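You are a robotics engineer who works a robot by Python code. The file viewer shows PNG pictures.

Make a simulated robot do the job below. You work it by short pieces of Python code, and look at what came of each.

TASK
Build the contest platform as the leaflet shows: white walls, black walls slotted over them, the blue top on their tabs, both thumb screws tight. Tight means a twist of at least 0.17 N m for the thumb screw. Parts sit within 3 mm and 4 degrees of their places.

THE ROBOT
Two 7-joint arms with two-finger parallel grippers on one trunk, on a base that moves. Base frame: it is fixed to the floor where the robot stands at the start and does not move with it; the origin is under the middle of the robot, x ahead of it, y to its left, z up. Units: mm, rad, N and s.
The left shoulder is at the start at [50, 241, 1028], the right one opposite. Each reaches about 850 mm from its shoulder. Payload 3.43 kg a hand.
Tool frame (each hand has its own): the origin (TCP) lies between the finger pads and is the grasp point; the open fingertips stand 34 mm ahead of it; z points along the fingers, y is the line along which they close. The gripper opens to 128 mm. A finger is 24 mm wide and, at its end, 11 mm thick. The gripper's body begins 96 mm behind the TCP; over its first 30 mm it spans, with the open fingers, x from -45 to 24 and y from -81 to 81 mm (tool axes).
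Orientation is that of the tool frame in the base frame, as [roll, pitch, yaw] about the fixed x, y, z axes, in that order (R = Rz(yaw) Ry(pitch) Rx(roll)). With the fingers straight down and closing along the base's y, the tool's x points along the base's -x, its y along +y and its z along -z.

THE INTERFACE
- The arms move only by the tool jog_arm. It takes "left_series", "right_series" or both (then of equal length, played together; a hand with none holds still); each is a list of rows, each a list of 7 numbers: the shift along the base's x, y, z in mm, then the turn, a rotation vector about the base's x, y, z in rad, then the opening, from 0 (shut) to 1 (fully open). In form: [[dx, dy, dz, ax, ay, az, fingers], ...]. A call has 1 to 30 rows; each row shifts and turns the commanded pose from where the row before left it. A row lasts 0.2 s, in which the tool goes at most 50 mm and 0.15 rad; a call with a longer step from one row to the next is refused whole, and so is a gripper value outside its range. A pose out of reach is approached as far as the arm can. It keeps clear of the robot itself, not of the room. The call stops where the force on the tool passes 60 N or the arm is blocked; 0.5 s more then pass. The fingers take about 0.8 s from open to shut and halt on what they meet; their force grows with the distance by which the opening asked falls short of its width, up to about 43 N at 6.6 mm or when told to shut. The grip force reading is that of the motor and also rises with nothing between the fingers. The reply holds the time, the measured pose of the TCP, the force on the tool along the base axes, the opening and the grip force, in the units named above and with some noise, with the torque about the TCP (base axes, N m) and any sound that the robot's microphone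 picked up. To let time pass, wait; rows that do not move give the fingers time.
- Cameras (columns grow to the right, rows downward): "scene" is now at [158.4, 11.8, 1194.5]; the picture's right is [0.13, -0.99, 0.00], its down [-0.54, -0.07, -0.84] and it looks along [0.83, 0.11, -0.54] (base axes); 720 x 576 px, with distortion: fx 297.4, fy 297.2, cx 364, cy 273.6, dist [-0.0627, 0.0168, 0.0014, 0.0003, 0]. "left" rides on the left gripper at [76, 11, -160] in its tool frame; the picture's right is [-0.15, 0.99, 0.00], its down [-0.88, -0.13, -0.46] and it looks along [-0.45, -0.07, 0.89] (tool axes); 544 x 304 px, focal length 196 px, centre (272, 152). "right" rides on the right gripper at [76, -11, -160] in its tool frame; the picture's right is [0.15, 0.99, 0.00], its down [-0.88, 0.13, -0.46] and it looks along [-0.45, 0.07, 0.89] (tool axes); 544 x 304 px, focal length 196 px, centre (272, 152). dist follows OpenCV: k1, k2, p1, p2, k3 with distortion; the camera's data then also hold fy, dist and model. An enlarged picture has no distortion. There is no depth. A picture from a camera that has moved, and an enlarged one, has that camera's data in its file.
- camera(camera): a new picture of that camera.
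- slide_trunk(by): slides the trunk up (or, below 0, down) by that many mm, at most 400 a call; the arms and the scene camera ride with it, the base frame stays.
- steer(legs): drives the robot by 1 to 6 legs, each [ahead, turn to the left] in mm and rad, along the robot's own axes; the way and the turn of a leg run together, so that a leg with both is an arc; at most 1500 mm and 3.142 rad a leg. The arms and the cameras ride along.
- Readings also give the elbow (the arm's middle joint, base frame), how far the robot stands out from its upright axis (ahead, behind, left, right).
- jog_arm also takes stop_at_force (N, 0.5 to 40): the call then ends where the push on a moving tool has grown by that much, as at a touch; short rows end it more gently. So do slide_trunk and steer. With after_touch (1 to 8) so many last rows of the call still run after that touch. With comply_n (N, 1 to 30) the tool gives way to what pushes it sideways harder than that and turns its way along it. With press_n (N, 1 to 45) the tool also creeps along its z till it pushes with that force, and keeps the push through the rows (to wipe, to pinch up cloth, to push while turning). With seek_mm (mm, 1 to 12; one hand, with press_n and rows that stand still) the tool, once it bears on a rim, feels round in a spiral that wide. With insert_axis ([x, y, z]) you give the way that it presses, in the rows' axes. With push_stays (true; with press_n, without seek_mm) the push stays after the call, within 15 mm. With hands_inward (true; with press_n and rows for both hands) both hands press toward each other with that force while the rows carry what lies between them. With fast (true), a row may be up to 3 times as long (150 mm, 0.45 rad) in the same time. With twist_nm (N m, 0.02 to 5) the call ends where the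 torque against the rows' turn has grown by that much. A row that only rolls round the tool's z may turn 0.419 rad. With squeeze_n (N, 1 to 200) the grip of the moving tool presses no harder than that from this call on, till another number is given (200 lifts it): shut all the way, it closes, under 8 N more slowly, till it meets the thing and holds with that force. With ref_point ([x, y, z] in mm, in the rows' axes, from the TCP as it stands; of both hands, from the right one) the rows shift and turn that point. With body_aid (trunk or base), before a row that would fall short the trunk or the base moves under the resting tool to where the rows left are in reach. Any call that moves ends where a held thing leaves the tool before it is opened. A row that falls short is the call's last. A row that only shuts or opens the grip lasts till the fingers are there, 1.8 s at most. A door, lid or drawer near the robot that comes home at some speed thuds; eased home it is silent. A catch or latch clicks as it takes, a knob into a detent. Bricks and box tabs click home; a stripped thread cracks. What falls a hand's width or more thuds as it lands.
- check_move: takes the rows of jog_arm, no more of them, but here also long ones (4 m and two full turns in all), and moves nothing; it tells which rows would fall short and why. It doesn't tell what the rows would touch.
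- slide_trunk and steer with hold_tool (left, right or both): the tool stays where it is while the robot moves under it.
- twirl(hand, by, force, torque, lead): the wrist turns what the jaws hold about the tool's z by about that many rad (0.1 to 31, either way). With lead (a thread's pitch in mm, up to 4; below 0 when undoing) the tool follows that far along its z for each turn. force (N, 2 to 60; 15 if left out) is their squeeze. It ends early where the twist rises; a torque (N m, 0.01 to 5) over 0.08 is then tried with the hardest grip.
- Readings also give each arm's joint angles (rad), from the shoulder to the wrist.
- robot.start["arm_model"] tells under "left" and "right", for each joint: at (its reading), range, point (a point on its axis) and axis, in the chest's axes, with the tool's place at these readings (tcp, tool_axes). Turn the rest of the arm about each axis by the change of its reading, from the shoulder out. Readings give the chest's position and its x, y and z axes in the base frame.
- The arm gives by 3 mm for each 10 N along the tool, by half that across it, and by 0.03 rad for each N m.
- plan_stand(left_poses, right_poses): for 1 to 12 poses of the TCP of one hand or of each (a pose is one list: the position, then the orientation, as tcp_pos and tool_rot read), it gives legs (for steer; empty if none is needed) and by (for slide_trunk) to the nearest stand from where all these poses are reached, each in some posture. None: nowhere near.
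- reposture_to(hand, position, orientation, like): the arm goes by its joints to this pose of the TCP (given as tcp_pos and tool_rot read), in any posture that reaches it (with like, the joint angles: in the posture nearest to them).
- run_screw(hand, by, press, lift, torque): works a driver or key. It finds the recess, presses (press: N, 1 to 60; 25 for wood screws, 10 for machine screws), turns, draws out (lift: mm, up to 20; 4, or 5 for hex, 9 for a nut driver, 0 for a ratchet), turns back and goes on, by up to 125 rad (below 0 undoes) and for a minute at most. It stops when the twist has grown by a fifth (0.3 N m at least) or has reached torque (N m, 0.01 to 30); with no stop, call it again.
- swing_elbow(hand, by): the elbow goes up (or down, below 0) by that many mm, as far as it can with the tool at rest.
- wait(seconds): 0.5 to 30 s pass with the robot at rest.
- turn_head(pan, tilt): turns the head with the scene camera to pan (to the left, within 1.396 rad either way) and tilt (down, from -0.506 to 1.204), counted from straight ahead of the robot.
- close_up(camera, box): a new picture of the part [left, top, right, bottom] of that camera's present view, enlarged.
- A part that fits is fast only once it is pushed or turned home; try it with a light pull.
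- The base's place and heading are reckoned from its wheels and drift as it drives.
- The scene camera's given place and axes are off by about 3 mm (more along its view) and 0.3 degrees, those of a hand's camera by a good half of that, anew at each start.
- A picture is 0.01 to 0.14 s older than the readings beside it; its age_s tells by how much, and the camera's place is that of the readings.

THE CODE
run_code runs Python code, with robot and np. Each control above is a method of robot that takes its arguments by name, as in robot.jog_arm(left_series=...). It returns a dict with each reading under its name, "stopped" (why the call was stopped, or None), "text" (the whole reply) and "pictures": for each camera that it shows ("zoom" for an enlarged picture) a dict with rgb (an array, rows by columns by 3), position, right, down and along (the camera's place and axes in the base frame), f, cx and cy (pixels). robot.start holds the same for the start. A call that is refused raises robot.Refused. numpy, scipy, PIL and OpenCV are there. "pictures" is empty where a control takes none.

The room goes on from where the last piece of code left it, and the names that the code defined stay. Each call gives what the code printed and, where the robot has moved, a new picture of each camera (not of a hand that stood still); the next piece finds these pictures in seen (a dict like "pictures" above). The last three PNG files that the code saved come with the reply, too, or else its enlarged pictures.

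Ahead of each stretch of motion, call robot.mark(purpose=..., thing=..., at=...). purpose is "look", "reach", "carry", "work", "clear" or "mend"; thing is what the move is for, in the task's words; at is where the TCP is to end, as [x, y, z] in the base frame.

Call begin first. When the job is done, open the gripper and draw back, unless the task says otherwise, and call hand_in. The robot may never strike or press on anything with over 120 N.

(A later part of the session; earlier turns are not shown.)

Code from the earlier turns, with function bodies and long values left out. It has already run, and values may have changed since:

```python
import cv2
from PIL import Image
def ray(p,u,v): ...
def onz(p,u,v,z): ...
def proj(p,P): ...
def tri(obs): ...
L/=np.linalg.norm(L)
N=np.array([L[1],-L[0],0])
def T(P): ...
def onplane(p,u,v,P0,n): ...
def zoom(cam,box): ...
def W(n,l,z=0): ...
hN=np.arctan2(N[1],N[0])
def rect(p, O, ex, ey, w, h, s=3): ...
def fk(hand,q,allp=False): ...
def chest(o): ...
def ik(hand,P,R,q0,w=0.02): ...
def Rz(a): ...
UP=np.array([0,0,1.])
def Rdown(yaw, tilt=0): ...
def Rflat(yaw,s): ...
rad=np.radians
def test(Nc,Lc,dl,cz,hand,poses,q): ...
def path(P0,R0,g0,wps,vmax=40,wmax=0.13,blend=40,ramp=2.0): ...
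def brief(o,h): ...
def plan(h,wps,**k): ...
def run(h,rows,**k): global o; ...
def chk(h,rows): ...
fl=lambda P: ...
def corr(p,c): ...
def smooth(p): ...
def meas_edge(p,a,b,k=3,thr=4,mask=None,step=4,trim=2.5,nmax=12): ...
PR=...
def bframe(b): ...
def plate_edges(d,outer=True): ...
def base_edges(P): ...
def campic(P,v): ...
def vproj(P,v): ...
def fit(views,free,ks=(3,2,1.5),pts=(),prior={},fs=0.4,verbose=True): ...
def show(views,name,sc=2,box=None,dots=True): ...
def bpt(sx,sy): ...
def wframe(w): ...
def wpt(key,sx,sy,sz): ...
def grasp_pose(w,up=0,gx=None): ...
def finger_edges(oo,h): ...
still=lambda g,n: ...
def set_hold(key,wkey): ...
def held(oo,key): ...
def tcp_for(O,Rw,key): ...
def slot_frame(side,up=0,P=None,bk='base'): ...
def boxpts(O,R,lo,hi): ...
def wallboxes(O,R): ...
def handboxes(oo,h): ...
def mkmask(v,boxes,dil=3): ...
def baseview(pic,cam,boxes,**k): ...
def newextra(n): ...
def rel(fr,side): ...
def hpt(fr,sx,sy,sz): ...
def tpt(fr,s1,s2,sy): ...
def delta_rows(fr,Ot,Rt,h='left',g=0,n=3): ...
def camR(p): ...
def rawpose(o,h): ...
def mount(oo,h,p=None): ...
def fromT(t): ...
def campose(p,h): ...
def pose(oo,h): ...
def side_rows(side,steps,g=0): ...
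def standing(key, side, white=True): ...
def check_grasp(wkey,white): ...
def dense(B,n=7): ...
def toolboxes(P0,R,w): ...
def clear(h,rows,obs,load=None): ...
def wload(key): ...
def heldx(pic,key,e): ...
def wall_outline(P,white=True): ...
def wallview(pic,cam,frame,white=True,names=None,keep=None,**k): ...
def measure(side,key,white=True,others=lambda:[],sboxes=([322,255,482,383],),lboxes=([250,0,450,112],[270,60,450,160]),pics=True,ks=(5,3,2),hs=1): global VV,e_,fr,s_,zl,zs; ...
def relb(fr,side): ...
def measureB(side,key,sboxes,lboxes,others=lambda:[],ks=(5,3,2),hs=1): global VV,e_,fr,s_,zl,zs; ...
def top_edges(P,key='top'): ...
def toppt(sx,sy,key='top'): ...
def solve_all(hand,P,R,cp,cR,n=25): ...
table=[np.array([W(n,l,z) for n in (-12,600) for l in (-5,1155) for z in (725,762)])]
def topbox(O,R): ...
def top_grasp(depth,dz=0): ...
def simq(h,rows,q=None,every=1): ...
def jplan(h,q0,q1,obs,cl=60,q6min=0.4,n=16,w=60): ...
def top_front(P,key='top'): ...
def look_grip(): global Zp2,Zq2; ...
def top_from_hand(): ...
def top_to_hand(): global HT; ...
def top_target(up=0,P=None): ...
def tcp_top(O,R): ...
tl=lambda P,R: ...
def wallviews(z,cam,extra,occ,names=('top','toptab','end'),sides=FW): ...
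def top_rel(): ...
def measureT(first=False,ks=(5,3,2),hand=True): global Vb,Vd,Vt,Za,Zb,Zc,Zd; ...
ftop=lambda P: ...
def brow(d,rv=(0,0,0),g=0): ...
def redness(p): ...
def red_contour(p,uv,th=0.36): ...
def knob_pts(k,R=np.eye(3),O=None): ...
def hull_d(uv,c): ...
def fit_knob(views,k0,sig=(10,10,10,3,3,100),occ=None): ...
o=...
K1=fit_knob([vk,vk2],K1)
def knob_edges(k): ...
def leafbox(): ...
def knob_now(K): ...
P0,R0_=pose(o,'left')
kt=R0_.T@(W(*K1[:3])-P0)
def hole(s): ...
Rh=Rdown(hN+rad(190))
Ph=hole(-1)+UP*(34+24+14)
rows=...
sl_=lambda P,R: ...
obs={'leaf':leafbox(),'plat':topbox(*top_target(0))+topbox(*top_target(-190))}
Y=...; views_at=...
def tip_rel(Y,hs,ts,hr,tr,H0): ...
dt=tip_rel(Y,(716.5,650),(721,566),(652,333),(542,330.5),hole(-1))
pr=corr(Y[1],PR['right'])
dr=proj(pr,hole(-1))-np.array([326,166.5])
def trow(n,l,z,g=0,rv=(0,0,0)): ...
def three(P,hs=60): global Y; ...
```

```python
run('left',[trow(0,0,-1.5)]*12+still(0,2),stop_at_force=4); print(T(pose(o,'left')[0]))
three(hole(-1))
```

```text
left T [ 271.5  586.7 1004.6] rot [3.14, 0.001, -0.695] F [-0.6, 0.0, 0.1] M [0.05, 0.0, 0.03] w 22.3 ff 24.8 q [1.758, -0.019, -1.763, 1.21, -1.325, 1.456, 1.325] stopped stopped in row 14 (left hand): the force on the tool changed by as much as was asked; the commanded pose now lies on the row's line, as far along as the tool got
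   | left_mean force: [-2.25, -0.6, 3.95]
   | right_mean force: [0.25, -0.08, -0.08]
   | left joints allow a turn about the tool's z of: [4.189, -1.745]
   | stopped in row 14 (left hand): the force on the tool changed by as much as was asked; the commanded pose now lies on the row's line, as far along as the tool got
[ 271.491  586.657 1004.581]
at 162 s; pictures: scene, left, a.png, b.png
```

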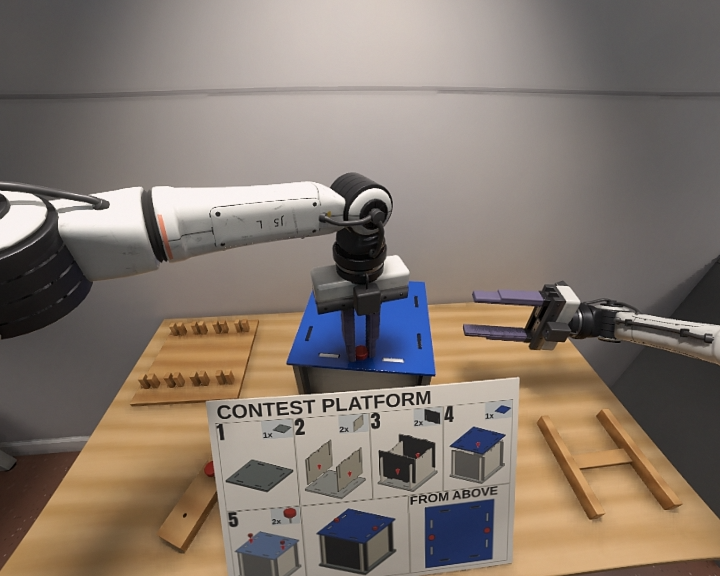

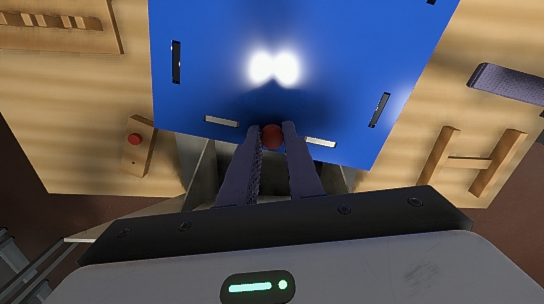

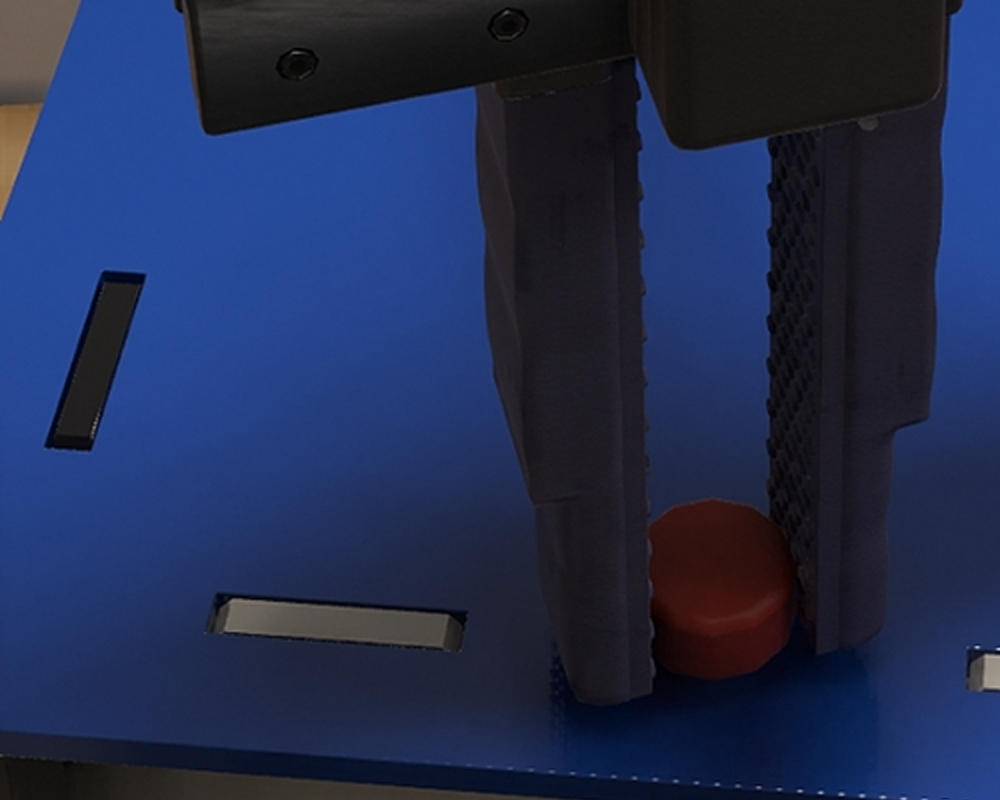

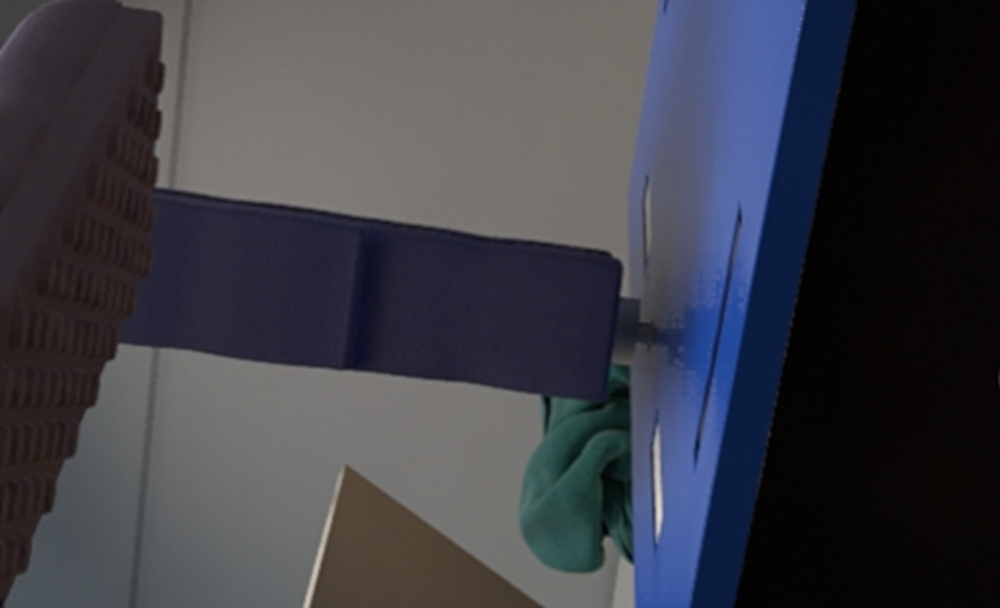

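```python
P0,R0_=pose(o,'left')
robot.mark(purpose='work',thing='first thumb screw',at=fl(P0-UP*2.7))
rows=[fl(np.r_[0,0,0,R0_[:,2]*a,0]) for a in [0,0.15,0.3]+[0.4]*7+[0.25]]
run('left',rows,press_n=3,twist_nm=0.12); print(T(pose(o,'left')[0]))
def side_pic(P,name='b.png'):
    u=proj(robot.camera(camera='right')['pictures']['right'],P+UP*20); z=zoom('right',[u[0]-45,u[1]-25.2,u[0]+45,u[1]+25.2])
    a=(np.clip(z['rgb'][100:230,230:390]/255.*1.5,0,1)**0.8*255).astype(np.uint8); Image.fromarray(cv2.resize(a,None,fx=6,fy=6,interpolation=cv2.INTER_CUBIC)).save(name); return z
side_pic(hole(-1))
```

```text
left T [ 273.3  585.  1003.5] rot [-3.138, -0.005, 2.083] F [-1.2, 1.2, 3.3] M [0.04, 0.03, 0.02] w 22.3 ff 24.5 q [1.653, -0.009, -1.609, 1.206, -1.475, 1.56, -2.166] stopped None
   | left joints allow a turn about the tool's z of: [0.698, -5.236]
[ 273.286  585.042 1003.514]
at 165 s; pictures: scene, left, b.png
```

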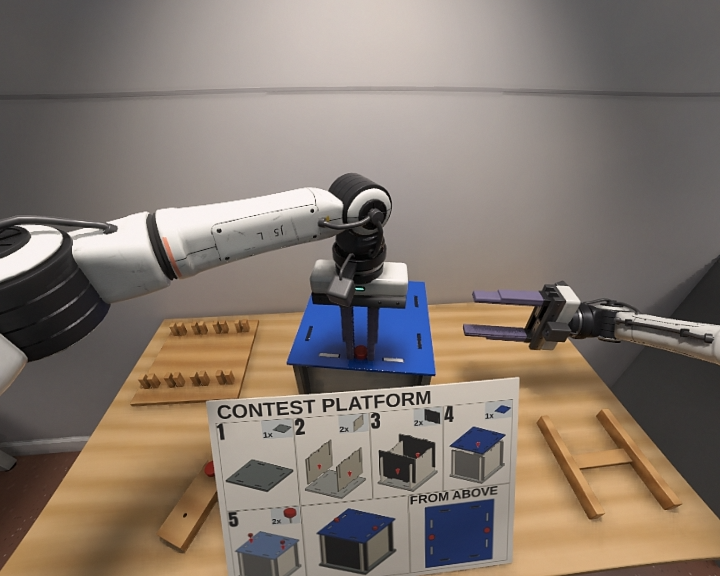

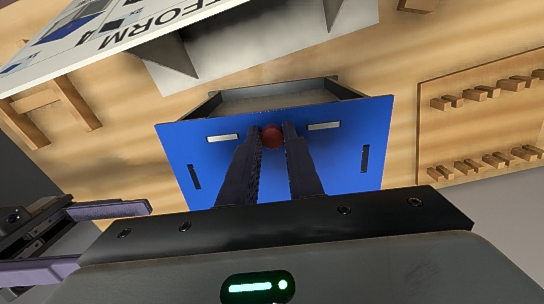

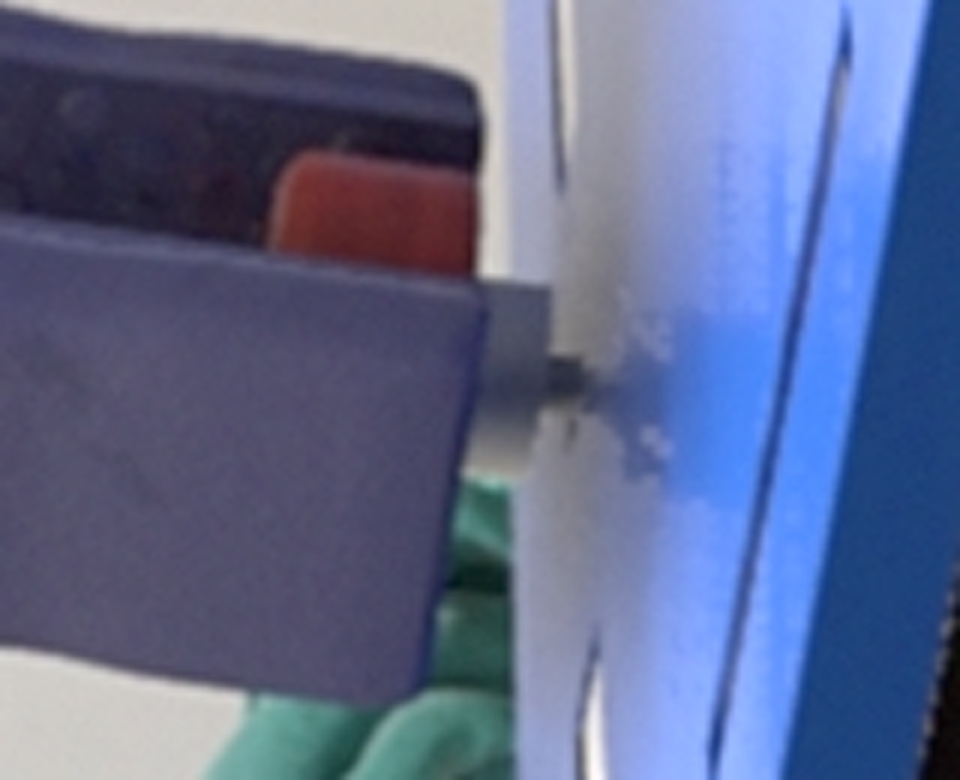

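```python
o=robot.twirl(hand='left',by=28,force=15,torque=0.25,lead=0.7); brief(o,'left'); print(T(pose(o,'left')[0]))
side_pic(hole(-1))
```

```text
left T [ 272.2  585.1 1001. ] rot [-3.142, 0.002, 2.189] F [0.1, 0.3, 0.0] M [0.0, 0.01, 0.0] w 36.6 ff 0.1 q [1.609, -0.009, -1.555, 1.211, -1.541, 1.597, -2.053] stopped the twist at the wrist rose to the torque asked for
   | left_mean force: [0.01, -0.02, -0.19]
   | right_mean force: [-0.18, 0.06, 0.15]
   | fingers rolled: 21.834
   | strokes: 9
   | stopped: the twist at the wrist rose to the torque asked for
[ 272.237  585.148 1001.03 ]
at 223 s; pictures: scene, left, b.png
```

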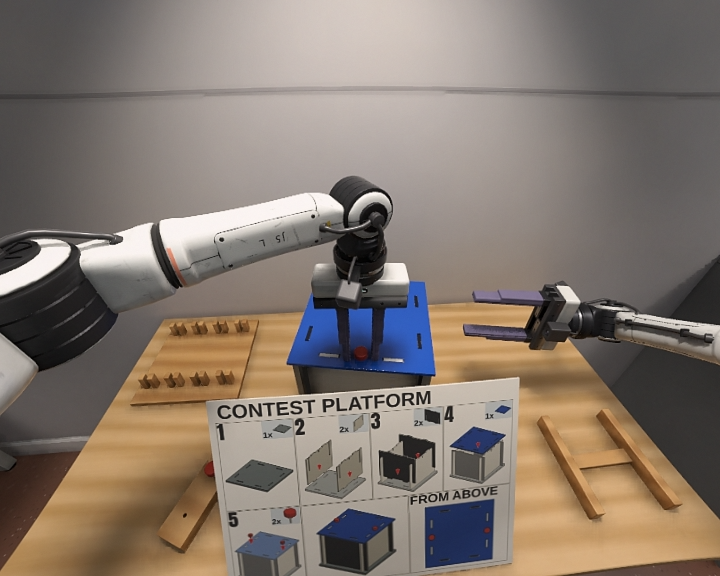

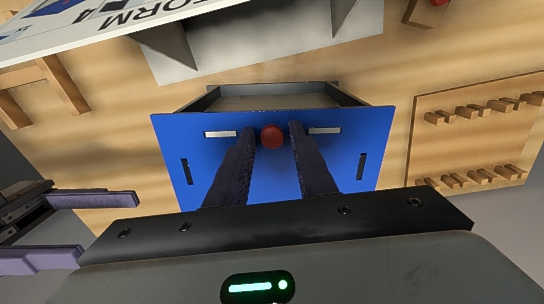

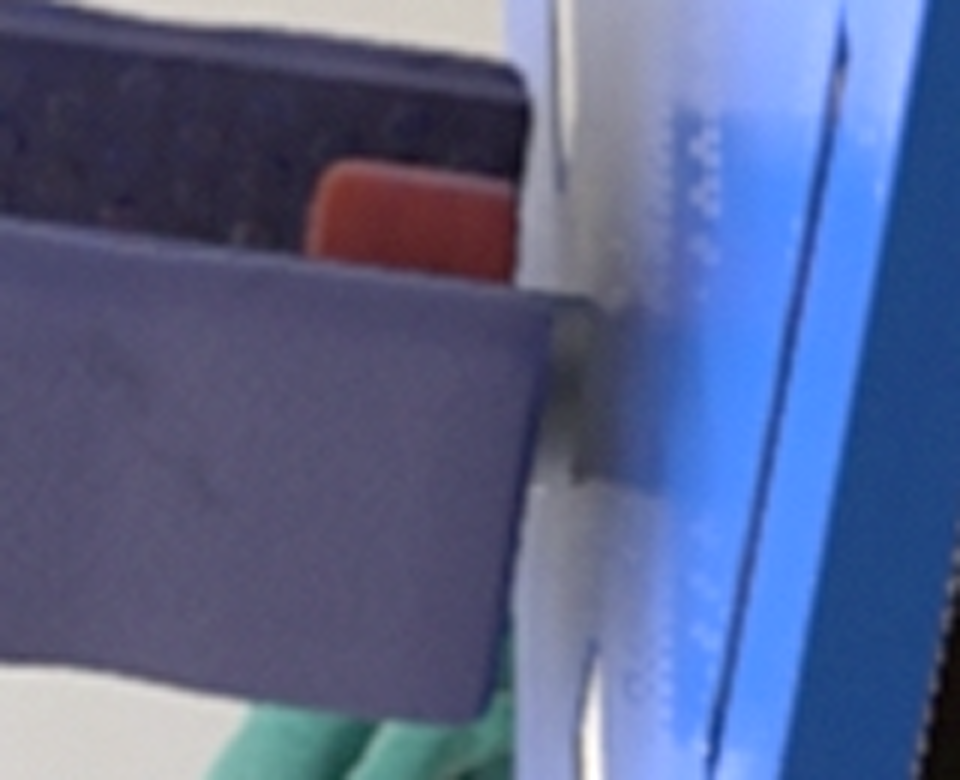

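```python
P0,R0_=pose(o,'left'); y0=np.degrees(np.arctan2(-R0_[1,0],-R0_[0,0])-hN); print(y0)
K2=np.array([183.6,861.8,800.4,11.7,11,20.3])
Pk=W(K2[0],K2[1],K2[2]+34+14); Ry=lambda a:Rdown(hN+rad(a))
wps=[(P0+UP*25,Ry(y0+10),0.31),(W(275,720,1045),Ry(110),0.31),(W(262,855,1030),Ry(215),0.31),(W(192,874,965),Ry(260.3),0.31),(Pk,Ry(260.3),0.3)]
rows=plan('left',wps,vmax=28,wmax=0.148,blend=[15,60,50,35])
obs={'leaf':leafbox(),'table':table}
if clear('left',rows,obs)>12 and clear('left',rows,{'plat':topbox(*top_target(0))+topbox(*top_target(-190))})>3 and 'every row' in chk('left',rows):
    robot.mark(purpose='reach',thing='second thumb screw',at=fl(Pk-UP*25))
    run('left',rows); print(len(rows))
    t=knob_now(K2)
    Zk2=zoom('scene',[110,340,290,484]); Image.fromarray(Zk2['rgb']).save('b.png')
    side_pic(hole(-1),'c.png')
```

```text
-4.840765610162535
{('hand', 'leaf'): (16.7, 37), ('hand', 'table'): (52.4, 37)}
{('hand', 'plat'): (6.2, 0)}
19 every row is in reach
left T [181.2 861.5 849.9] rot [3.141, -0.001, 0.532] F [1.0, 0.6, -0.4] M [0.02, -0.02, -0.04] w 40.1 ff 0.1 q [1.435, 0.885, -1.834, 1.937, -1.792, 1.26, 2.454] stopped None
   | left joints allow a turn about the tool's z of: [5.411, -0.524]
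38
knob [182.88 861.34 800.4   11.7    9.97  19.99] rms 1.05
knob in tool [ 0.03   1.544 49.468]
at 231 s; pictures: scene, left, a.png, b.png, c.png
```

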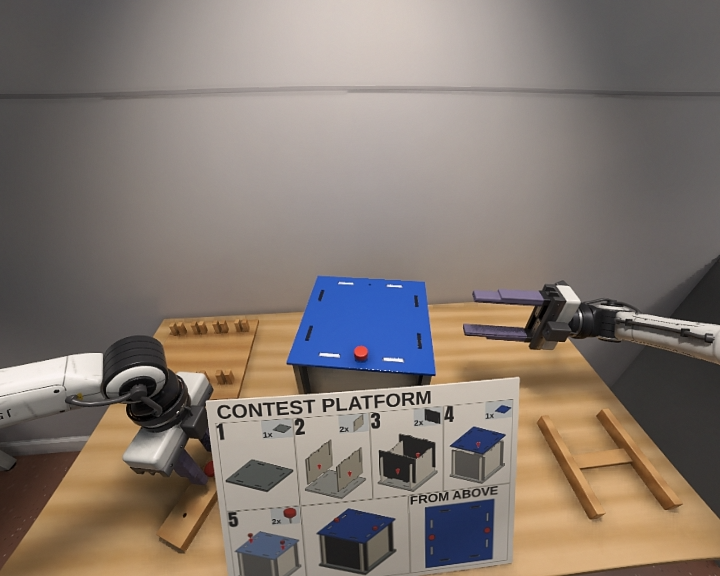

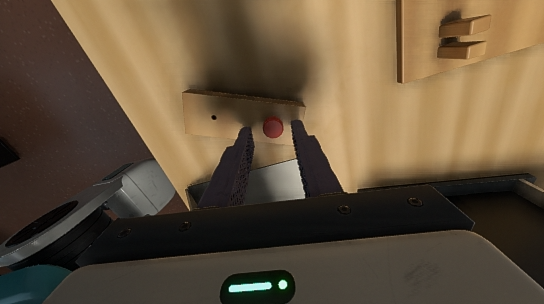

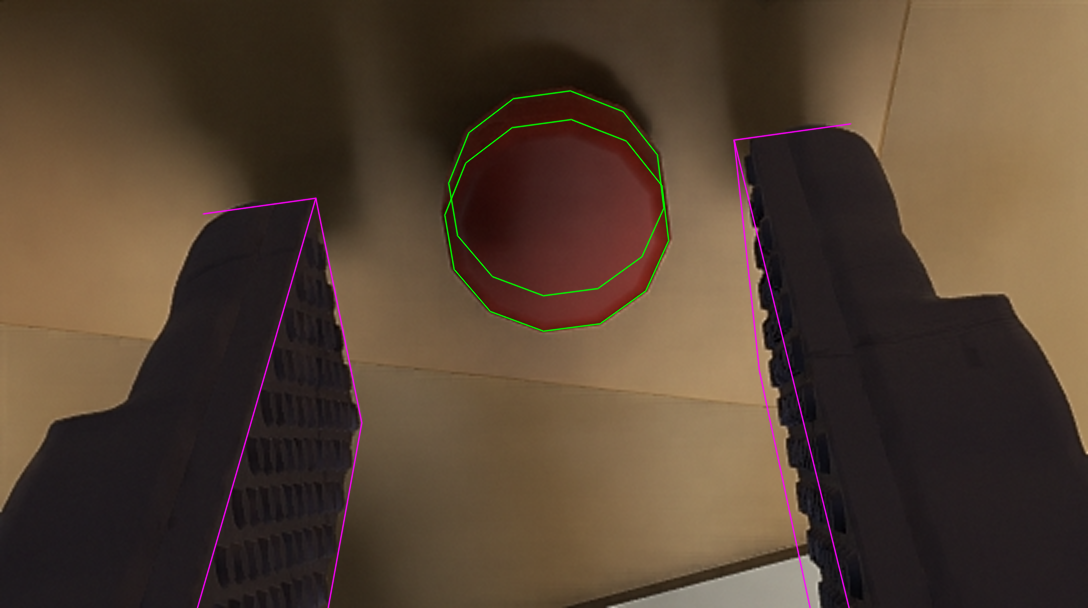

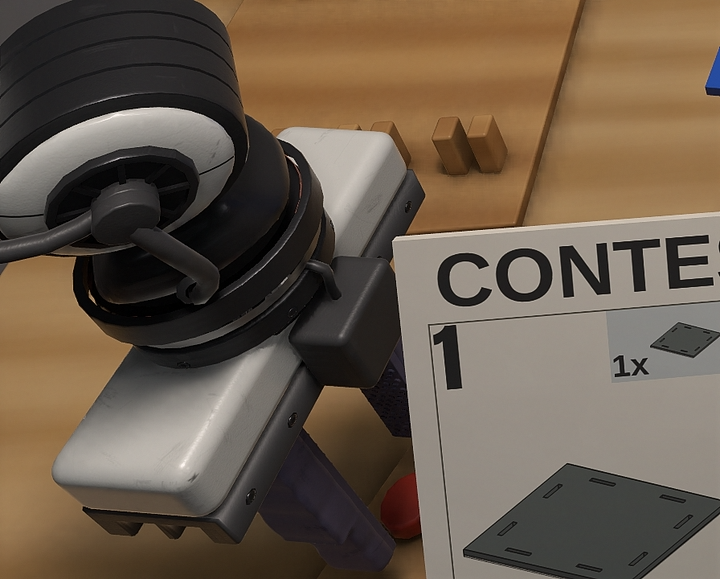

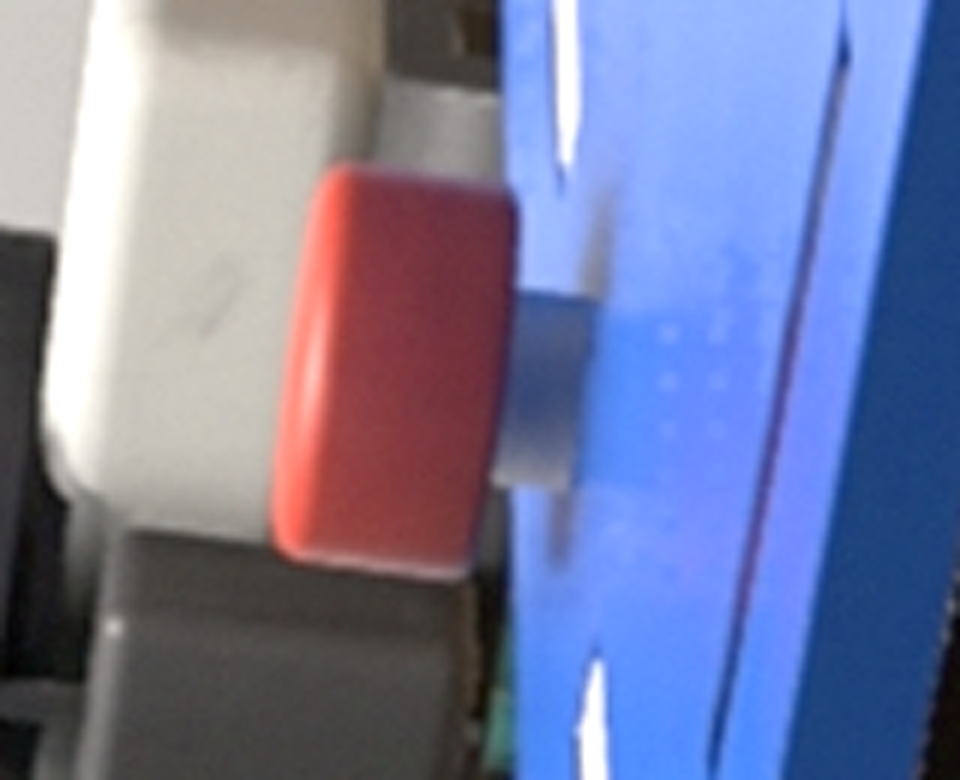

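```python
P0,R0_=pose(o,'left'); K2[:2]=[182.9,861.4]
Pg=P0+R0_@np.array([0.2,1.0,27])
run('left',plan('left',[(Pg,R0_,0.26)],vmax=5),stop_at_force=4)
t=knob_now(K2)
```

```text
left T [182.6 861.4 821.2] rot [3.141, 0.001, 0.532] F [0.0, -0.5, 0.9] M [-0.03, 0.03, 0.01] w 32.9 ff 0.0 q [1.375, 0.859, -1.85, 1.887, -1.84, 1.21, 2.449] stopped None
   | left joints allow a turn about the tool's z of: [5.411, -0.524]
knob [182.23 861.38 800.4   11.58  11.21  21.15] rms 2.32
knob in tool [-0.032 -0.305 20.78 ]
at 233 s; pictures: scene, left, a.png
```

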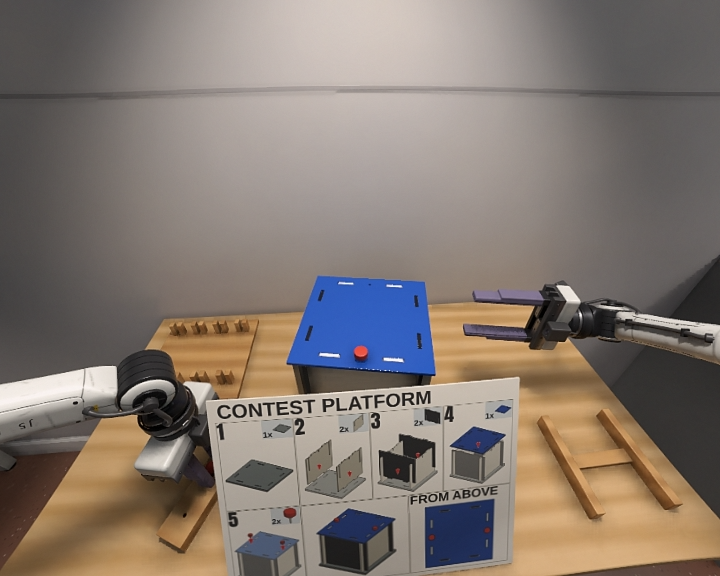

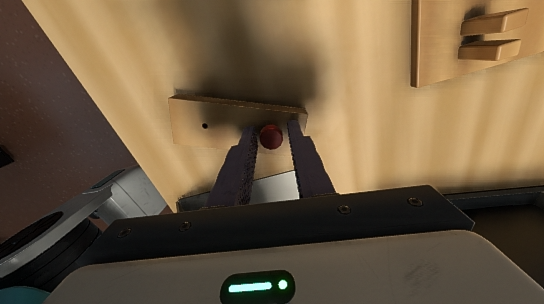

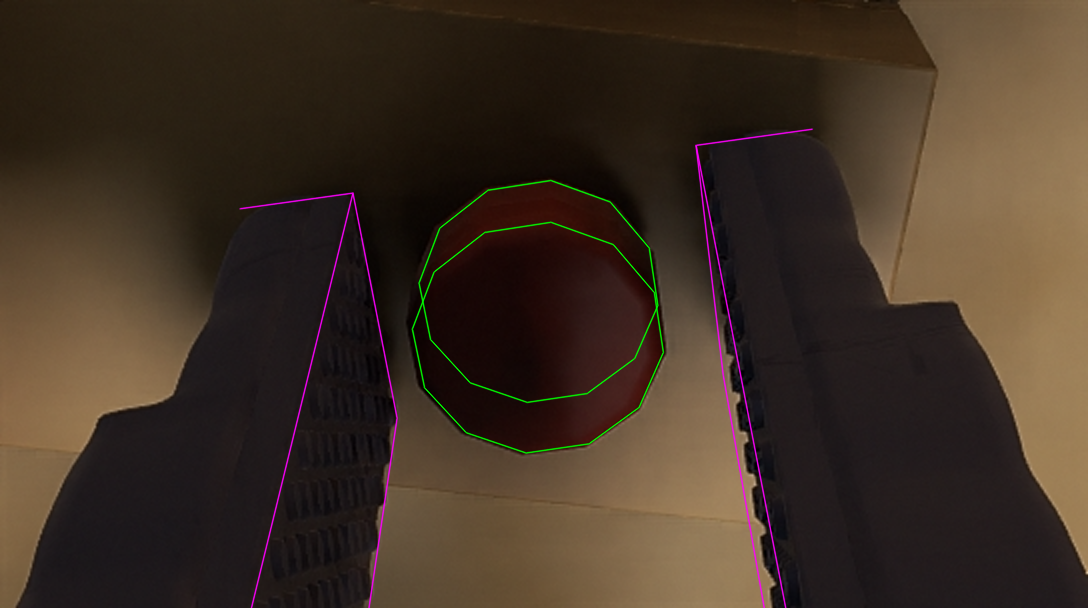

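```python
run('left',still(0,3),squeeze_n=25)
P0,R0_=pose(o,'left')
TURN=rad(-32); C=np.r_[o['robot x, y, heading'][:2],0]
Ph=hole(1)+UP*100; Rh=Ry(185)
Pi=C+Rz(-TURN)@(Ph-C); Ri=Rz(-TURN)@Rh; print(T(Pi))
rows=plan('left',[(P0+UP*45,R0_,0),(W(270,895,965),Ry(255),0),(Pi,Ri,0)],vmax=28,wmax=0.13,blend=[18,50])
def sweep(P,g):
    sw=[]
    for k in range(12):
        Pn=C+Rz(TURN*1.08/12)@(P-C); sw.append(fl(np.r_[Pn-P,0,0,TURN*1.08/12,g])); P=Pn
    return sw
obs={'leaf':leafbox(),'plat':topbox(*top_target(17))+topbox(*top_target(-190))}
ok=abs(o['left_gripper_width']-22)<3 and clear('left',rows+sweep(Pi,0),obs,sl_)>10 and clear('right',sweep(pose(o,'right')[0],0.6),obs)>20 and 'every row' in chk('left',rows+[[0,0,-35,0,0,0,0]]*2)
if ok:
    robot.mark(purpose='carry',thing='second thumb screw',at=fl(hole(1)+UP*40))
    run('left',rows)
    if not o['stopped']:
        o=robot.steer(legs=[[0,float(TURN)]]); brief(o,'left'); x,y,hd=o['robot x, y, heading']; print(T(np.array([x,y,0])),np.degrees(hd-hN),T(Ph))
        Y=views_at(hole(1)+UP*30,hs=60)
        for z,n in zip(Y[:2],'abc'): Image.fromarray(cv2.resize(z['rgb'],None,fx=2,fy=2,interpolation=cv2.INTER_CUBIC)).save(n+'.png')
```

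```text
left T [182.4 861.6 821.2] rot [3.141, 0.001, 0.532] F [0.2, 0.0, 0.2] M [0.02, 0.02, -0.02] w 22.3 ff 23.9 q [1.375, 0.859, -1.85, 1.887, -1.84, 1.21, 2.449] stopped None
   | left_mean force: [0.28, -0.08, -0.08]
   | right_mean force: [-0.01, 0.05, 0.16]
   | left joints allow a turn about the tool's z of: [5.411, -0.524]
[ 406.027  918.501 1063.443]
{('hand', 'leaf'): (12.9, 0), ('hand', 'plat'): (49.0, 26), ('load', 'leaf'): (48.5, 0), ('load', 'plat'): (23.0, 26)}
{('hand', 'leaf'): (83.9, 3), ('hand', 'plat'): (83.6, 0)}
17 every row is in reach
left T [ 408.  919. 1063.] rot [3.139, -0.006, -0.224] F [0.1, 0.3, -0.1] M [0.01, 0.0, 0.02] w 22.3 ff 23.8 q [1.73, 0.384, -1.618, 0.682, -1.487, 1.686, 0.897] stopped None
   | left joints allow a turn about the tool's z of: [3.84, -2.094]
left T [ 472.3  554.8 1064.3] rot [3.136, -0.004, -0.767] F [0.3, -0.3, -0.7] M [0.02, 0.03, -0.02] w 22.3 ff 23.1 q [1.73, 0.386, -1.618, 0.684, -1.489, 1.686, 0.899] stopped None
[-212.536  619.961    0.   ] -28.698062489617868 [ 471.888  545.46  1063.443]
at 240 s; pictures: scene, right, left, a.png, b.png
```

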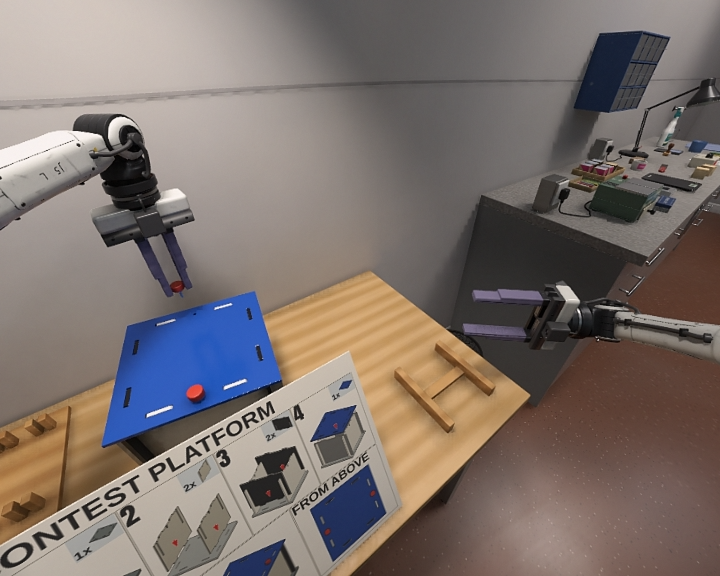

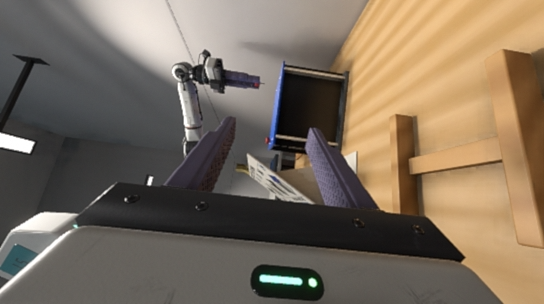

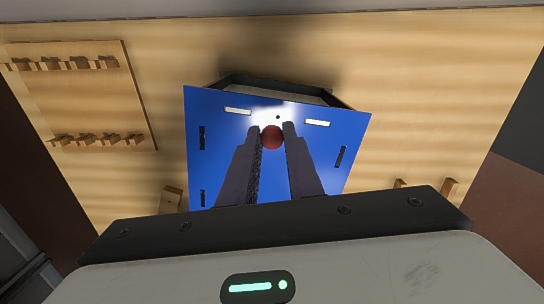

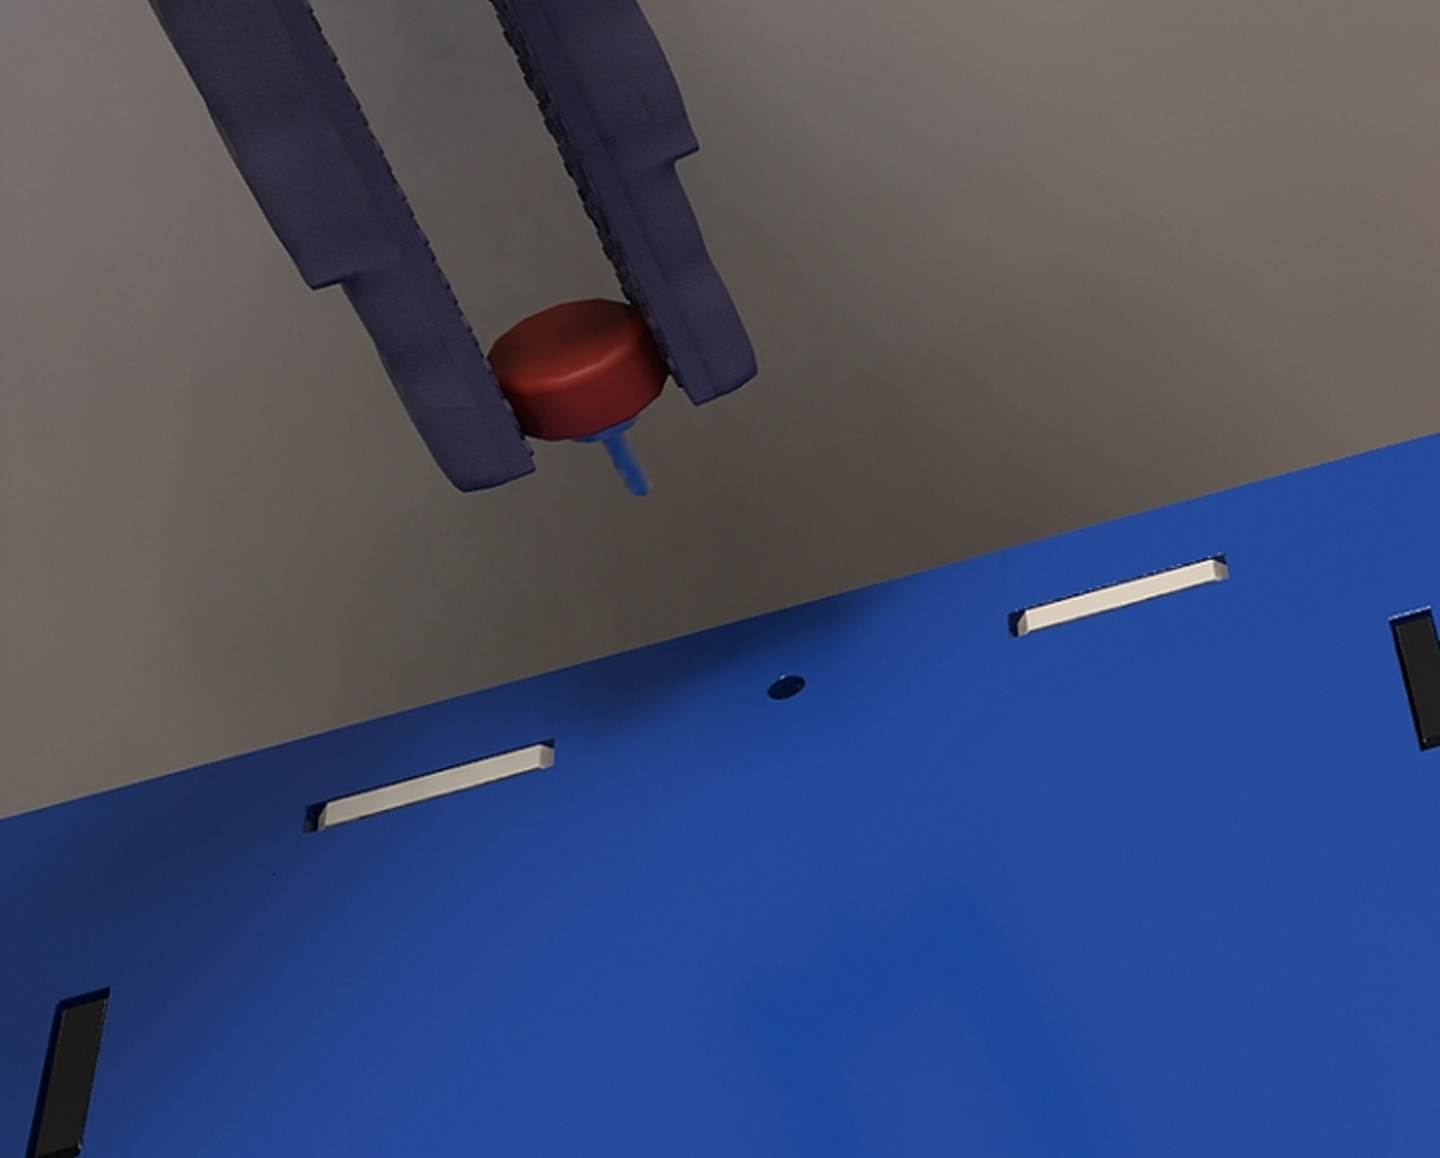

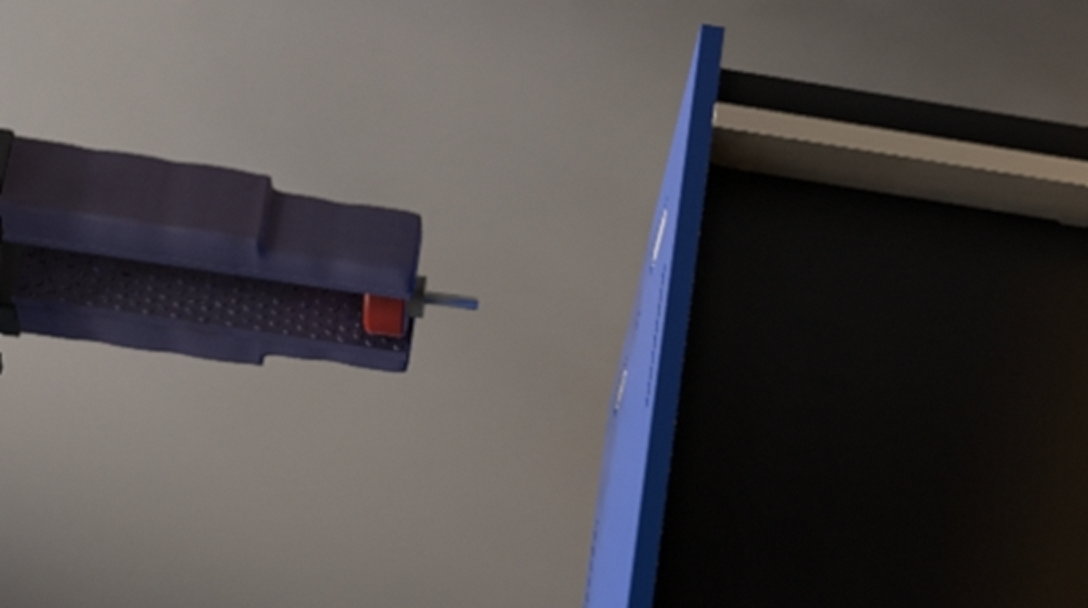

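```python
def hole_by_hand():
    z=zoom('left',[175,75,385,192]); hb=handboxes(o,'left'); P0,R0=pose(o,'left'); hb+=sl_(P0,R0)
    PR['topx']=PR.get('topx',np.r_[PR['top'][:2],963.45,PR['top'][3],0,0]).copy()
    pri={'topx':(PR['topx'].copy(),np.array([5,5,1.5,1,.3,.3]))}
    vo=mkmask(dict(pic=z,cam='left',edges=lambda P:top_edges(P,'topx')[::9],nmax=30),hb,dil=5); v=mkmask(dict(pic=z,cam='left',edges=lambda P:top_edges(P,'topx')),hb,dil=5)
    fit([vo],['topx'],ks=(8,3),prior=pri); show([v],'c.png',dots=False)
    O,R=wframe(PR['topx']); Hh=O+R@np.array([0,-PR['dim'][1],0])
    print('hole',T(Hh),'in tool',R0.T@(Hh-P0)); return Hh
Hh=hole_by_hand()
P0,R0_=pose(o,'left'); tk=T(P0+R0_[:,2]*20.8)
t=knob_now(np.r_[tk,11.7,11,5.]); TIP=np.array([t[0],t[1],52.6])
print('tip rel',T(P0+R0_@TIP)-T(Hh))
ps=campic(PR,dict(pic=Y[0],cam='scene',extra='s25'))
print('scene check', (proj(ps,P0+R0_@TIP)-proj(ps,Hh))*2, 'seen',np.array([640-786,489-687]))
```

```text
n,rms,med: [(90, 0.81, 0.09)]
topx [371.78 565.53 964.46  78.92   0.01   0.07] +- [0.08 0.23 0.14 0.04 0.09 0.24]
hole [472.109 545.888 964.445] in tool [-1.55   8.197 99.879]
knob [ 472.33  554.42 1043.48   11.54   11.04    6.52] rms 1.78
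knob in tool [-0.141  0.225 20.801]
tip rel [ 0.378  8.345 47.234]
scene check [-149.46  -185.741] seen [-146 -198]
at 240 s; pictures: c.png, a.png
```

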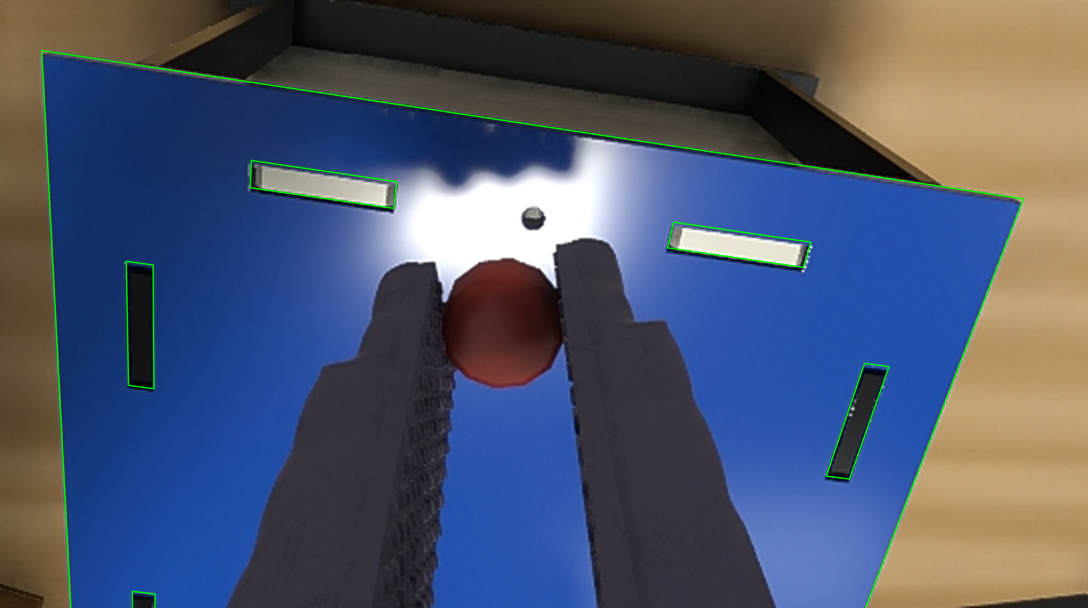

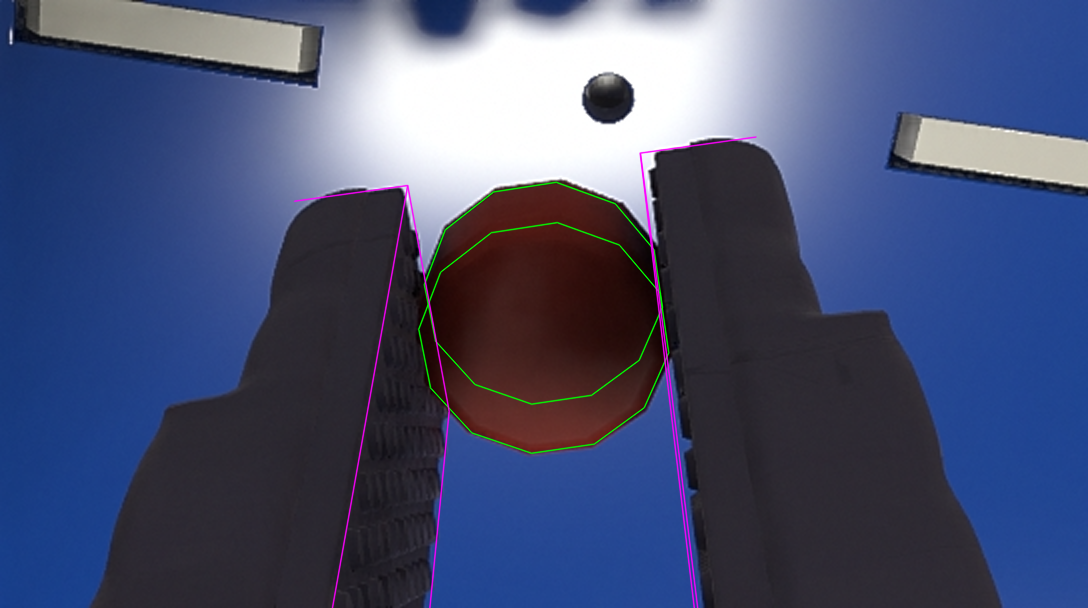

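```python
Rh=Ry(185.9); Pg=Hh-Rh@TIP+UP*3-N*0.2
run('left',plan('left',[(Pg+UP*12,Rh,0),(Pg,Rh,0)],vmax=9,blend=6)+still(0,1))
Hh=hole_by_hand(); P0,R0_=pose(o,'left'); print('tip rel',T(P0+R0_@TIP)-T(Hh))
three(Hh)
```

```text
left T [ 472.   545.8 1020.3] rot [-3.14, 0.003, -0.77] F [0.1, 0.2, -0.7] M [-0.01, -0.02, 0.02] w 22.3 ff 22.5 q [1.656, 0.363, -1.628, 0.667, -1.501, 1.62, 0.902] stopped None
   | left joints allow a turn about the tool's z of: [3.84, -2.094]
n,rms,med: [(60, 0.46, 0.07)]
topx [372.57 565.88 964.42  78.89   0.02   0.08] +- [0.56 0.91 1.47 0.08 0.17 0.28]
hole [472.887 546.181 964.372] in tool [ 1.045 -0.197 55.968]
tip rel [-1.131 -0.541  3.37 ]
at 242 s; pictures: scene, left, c.png, a.png, b.png
```

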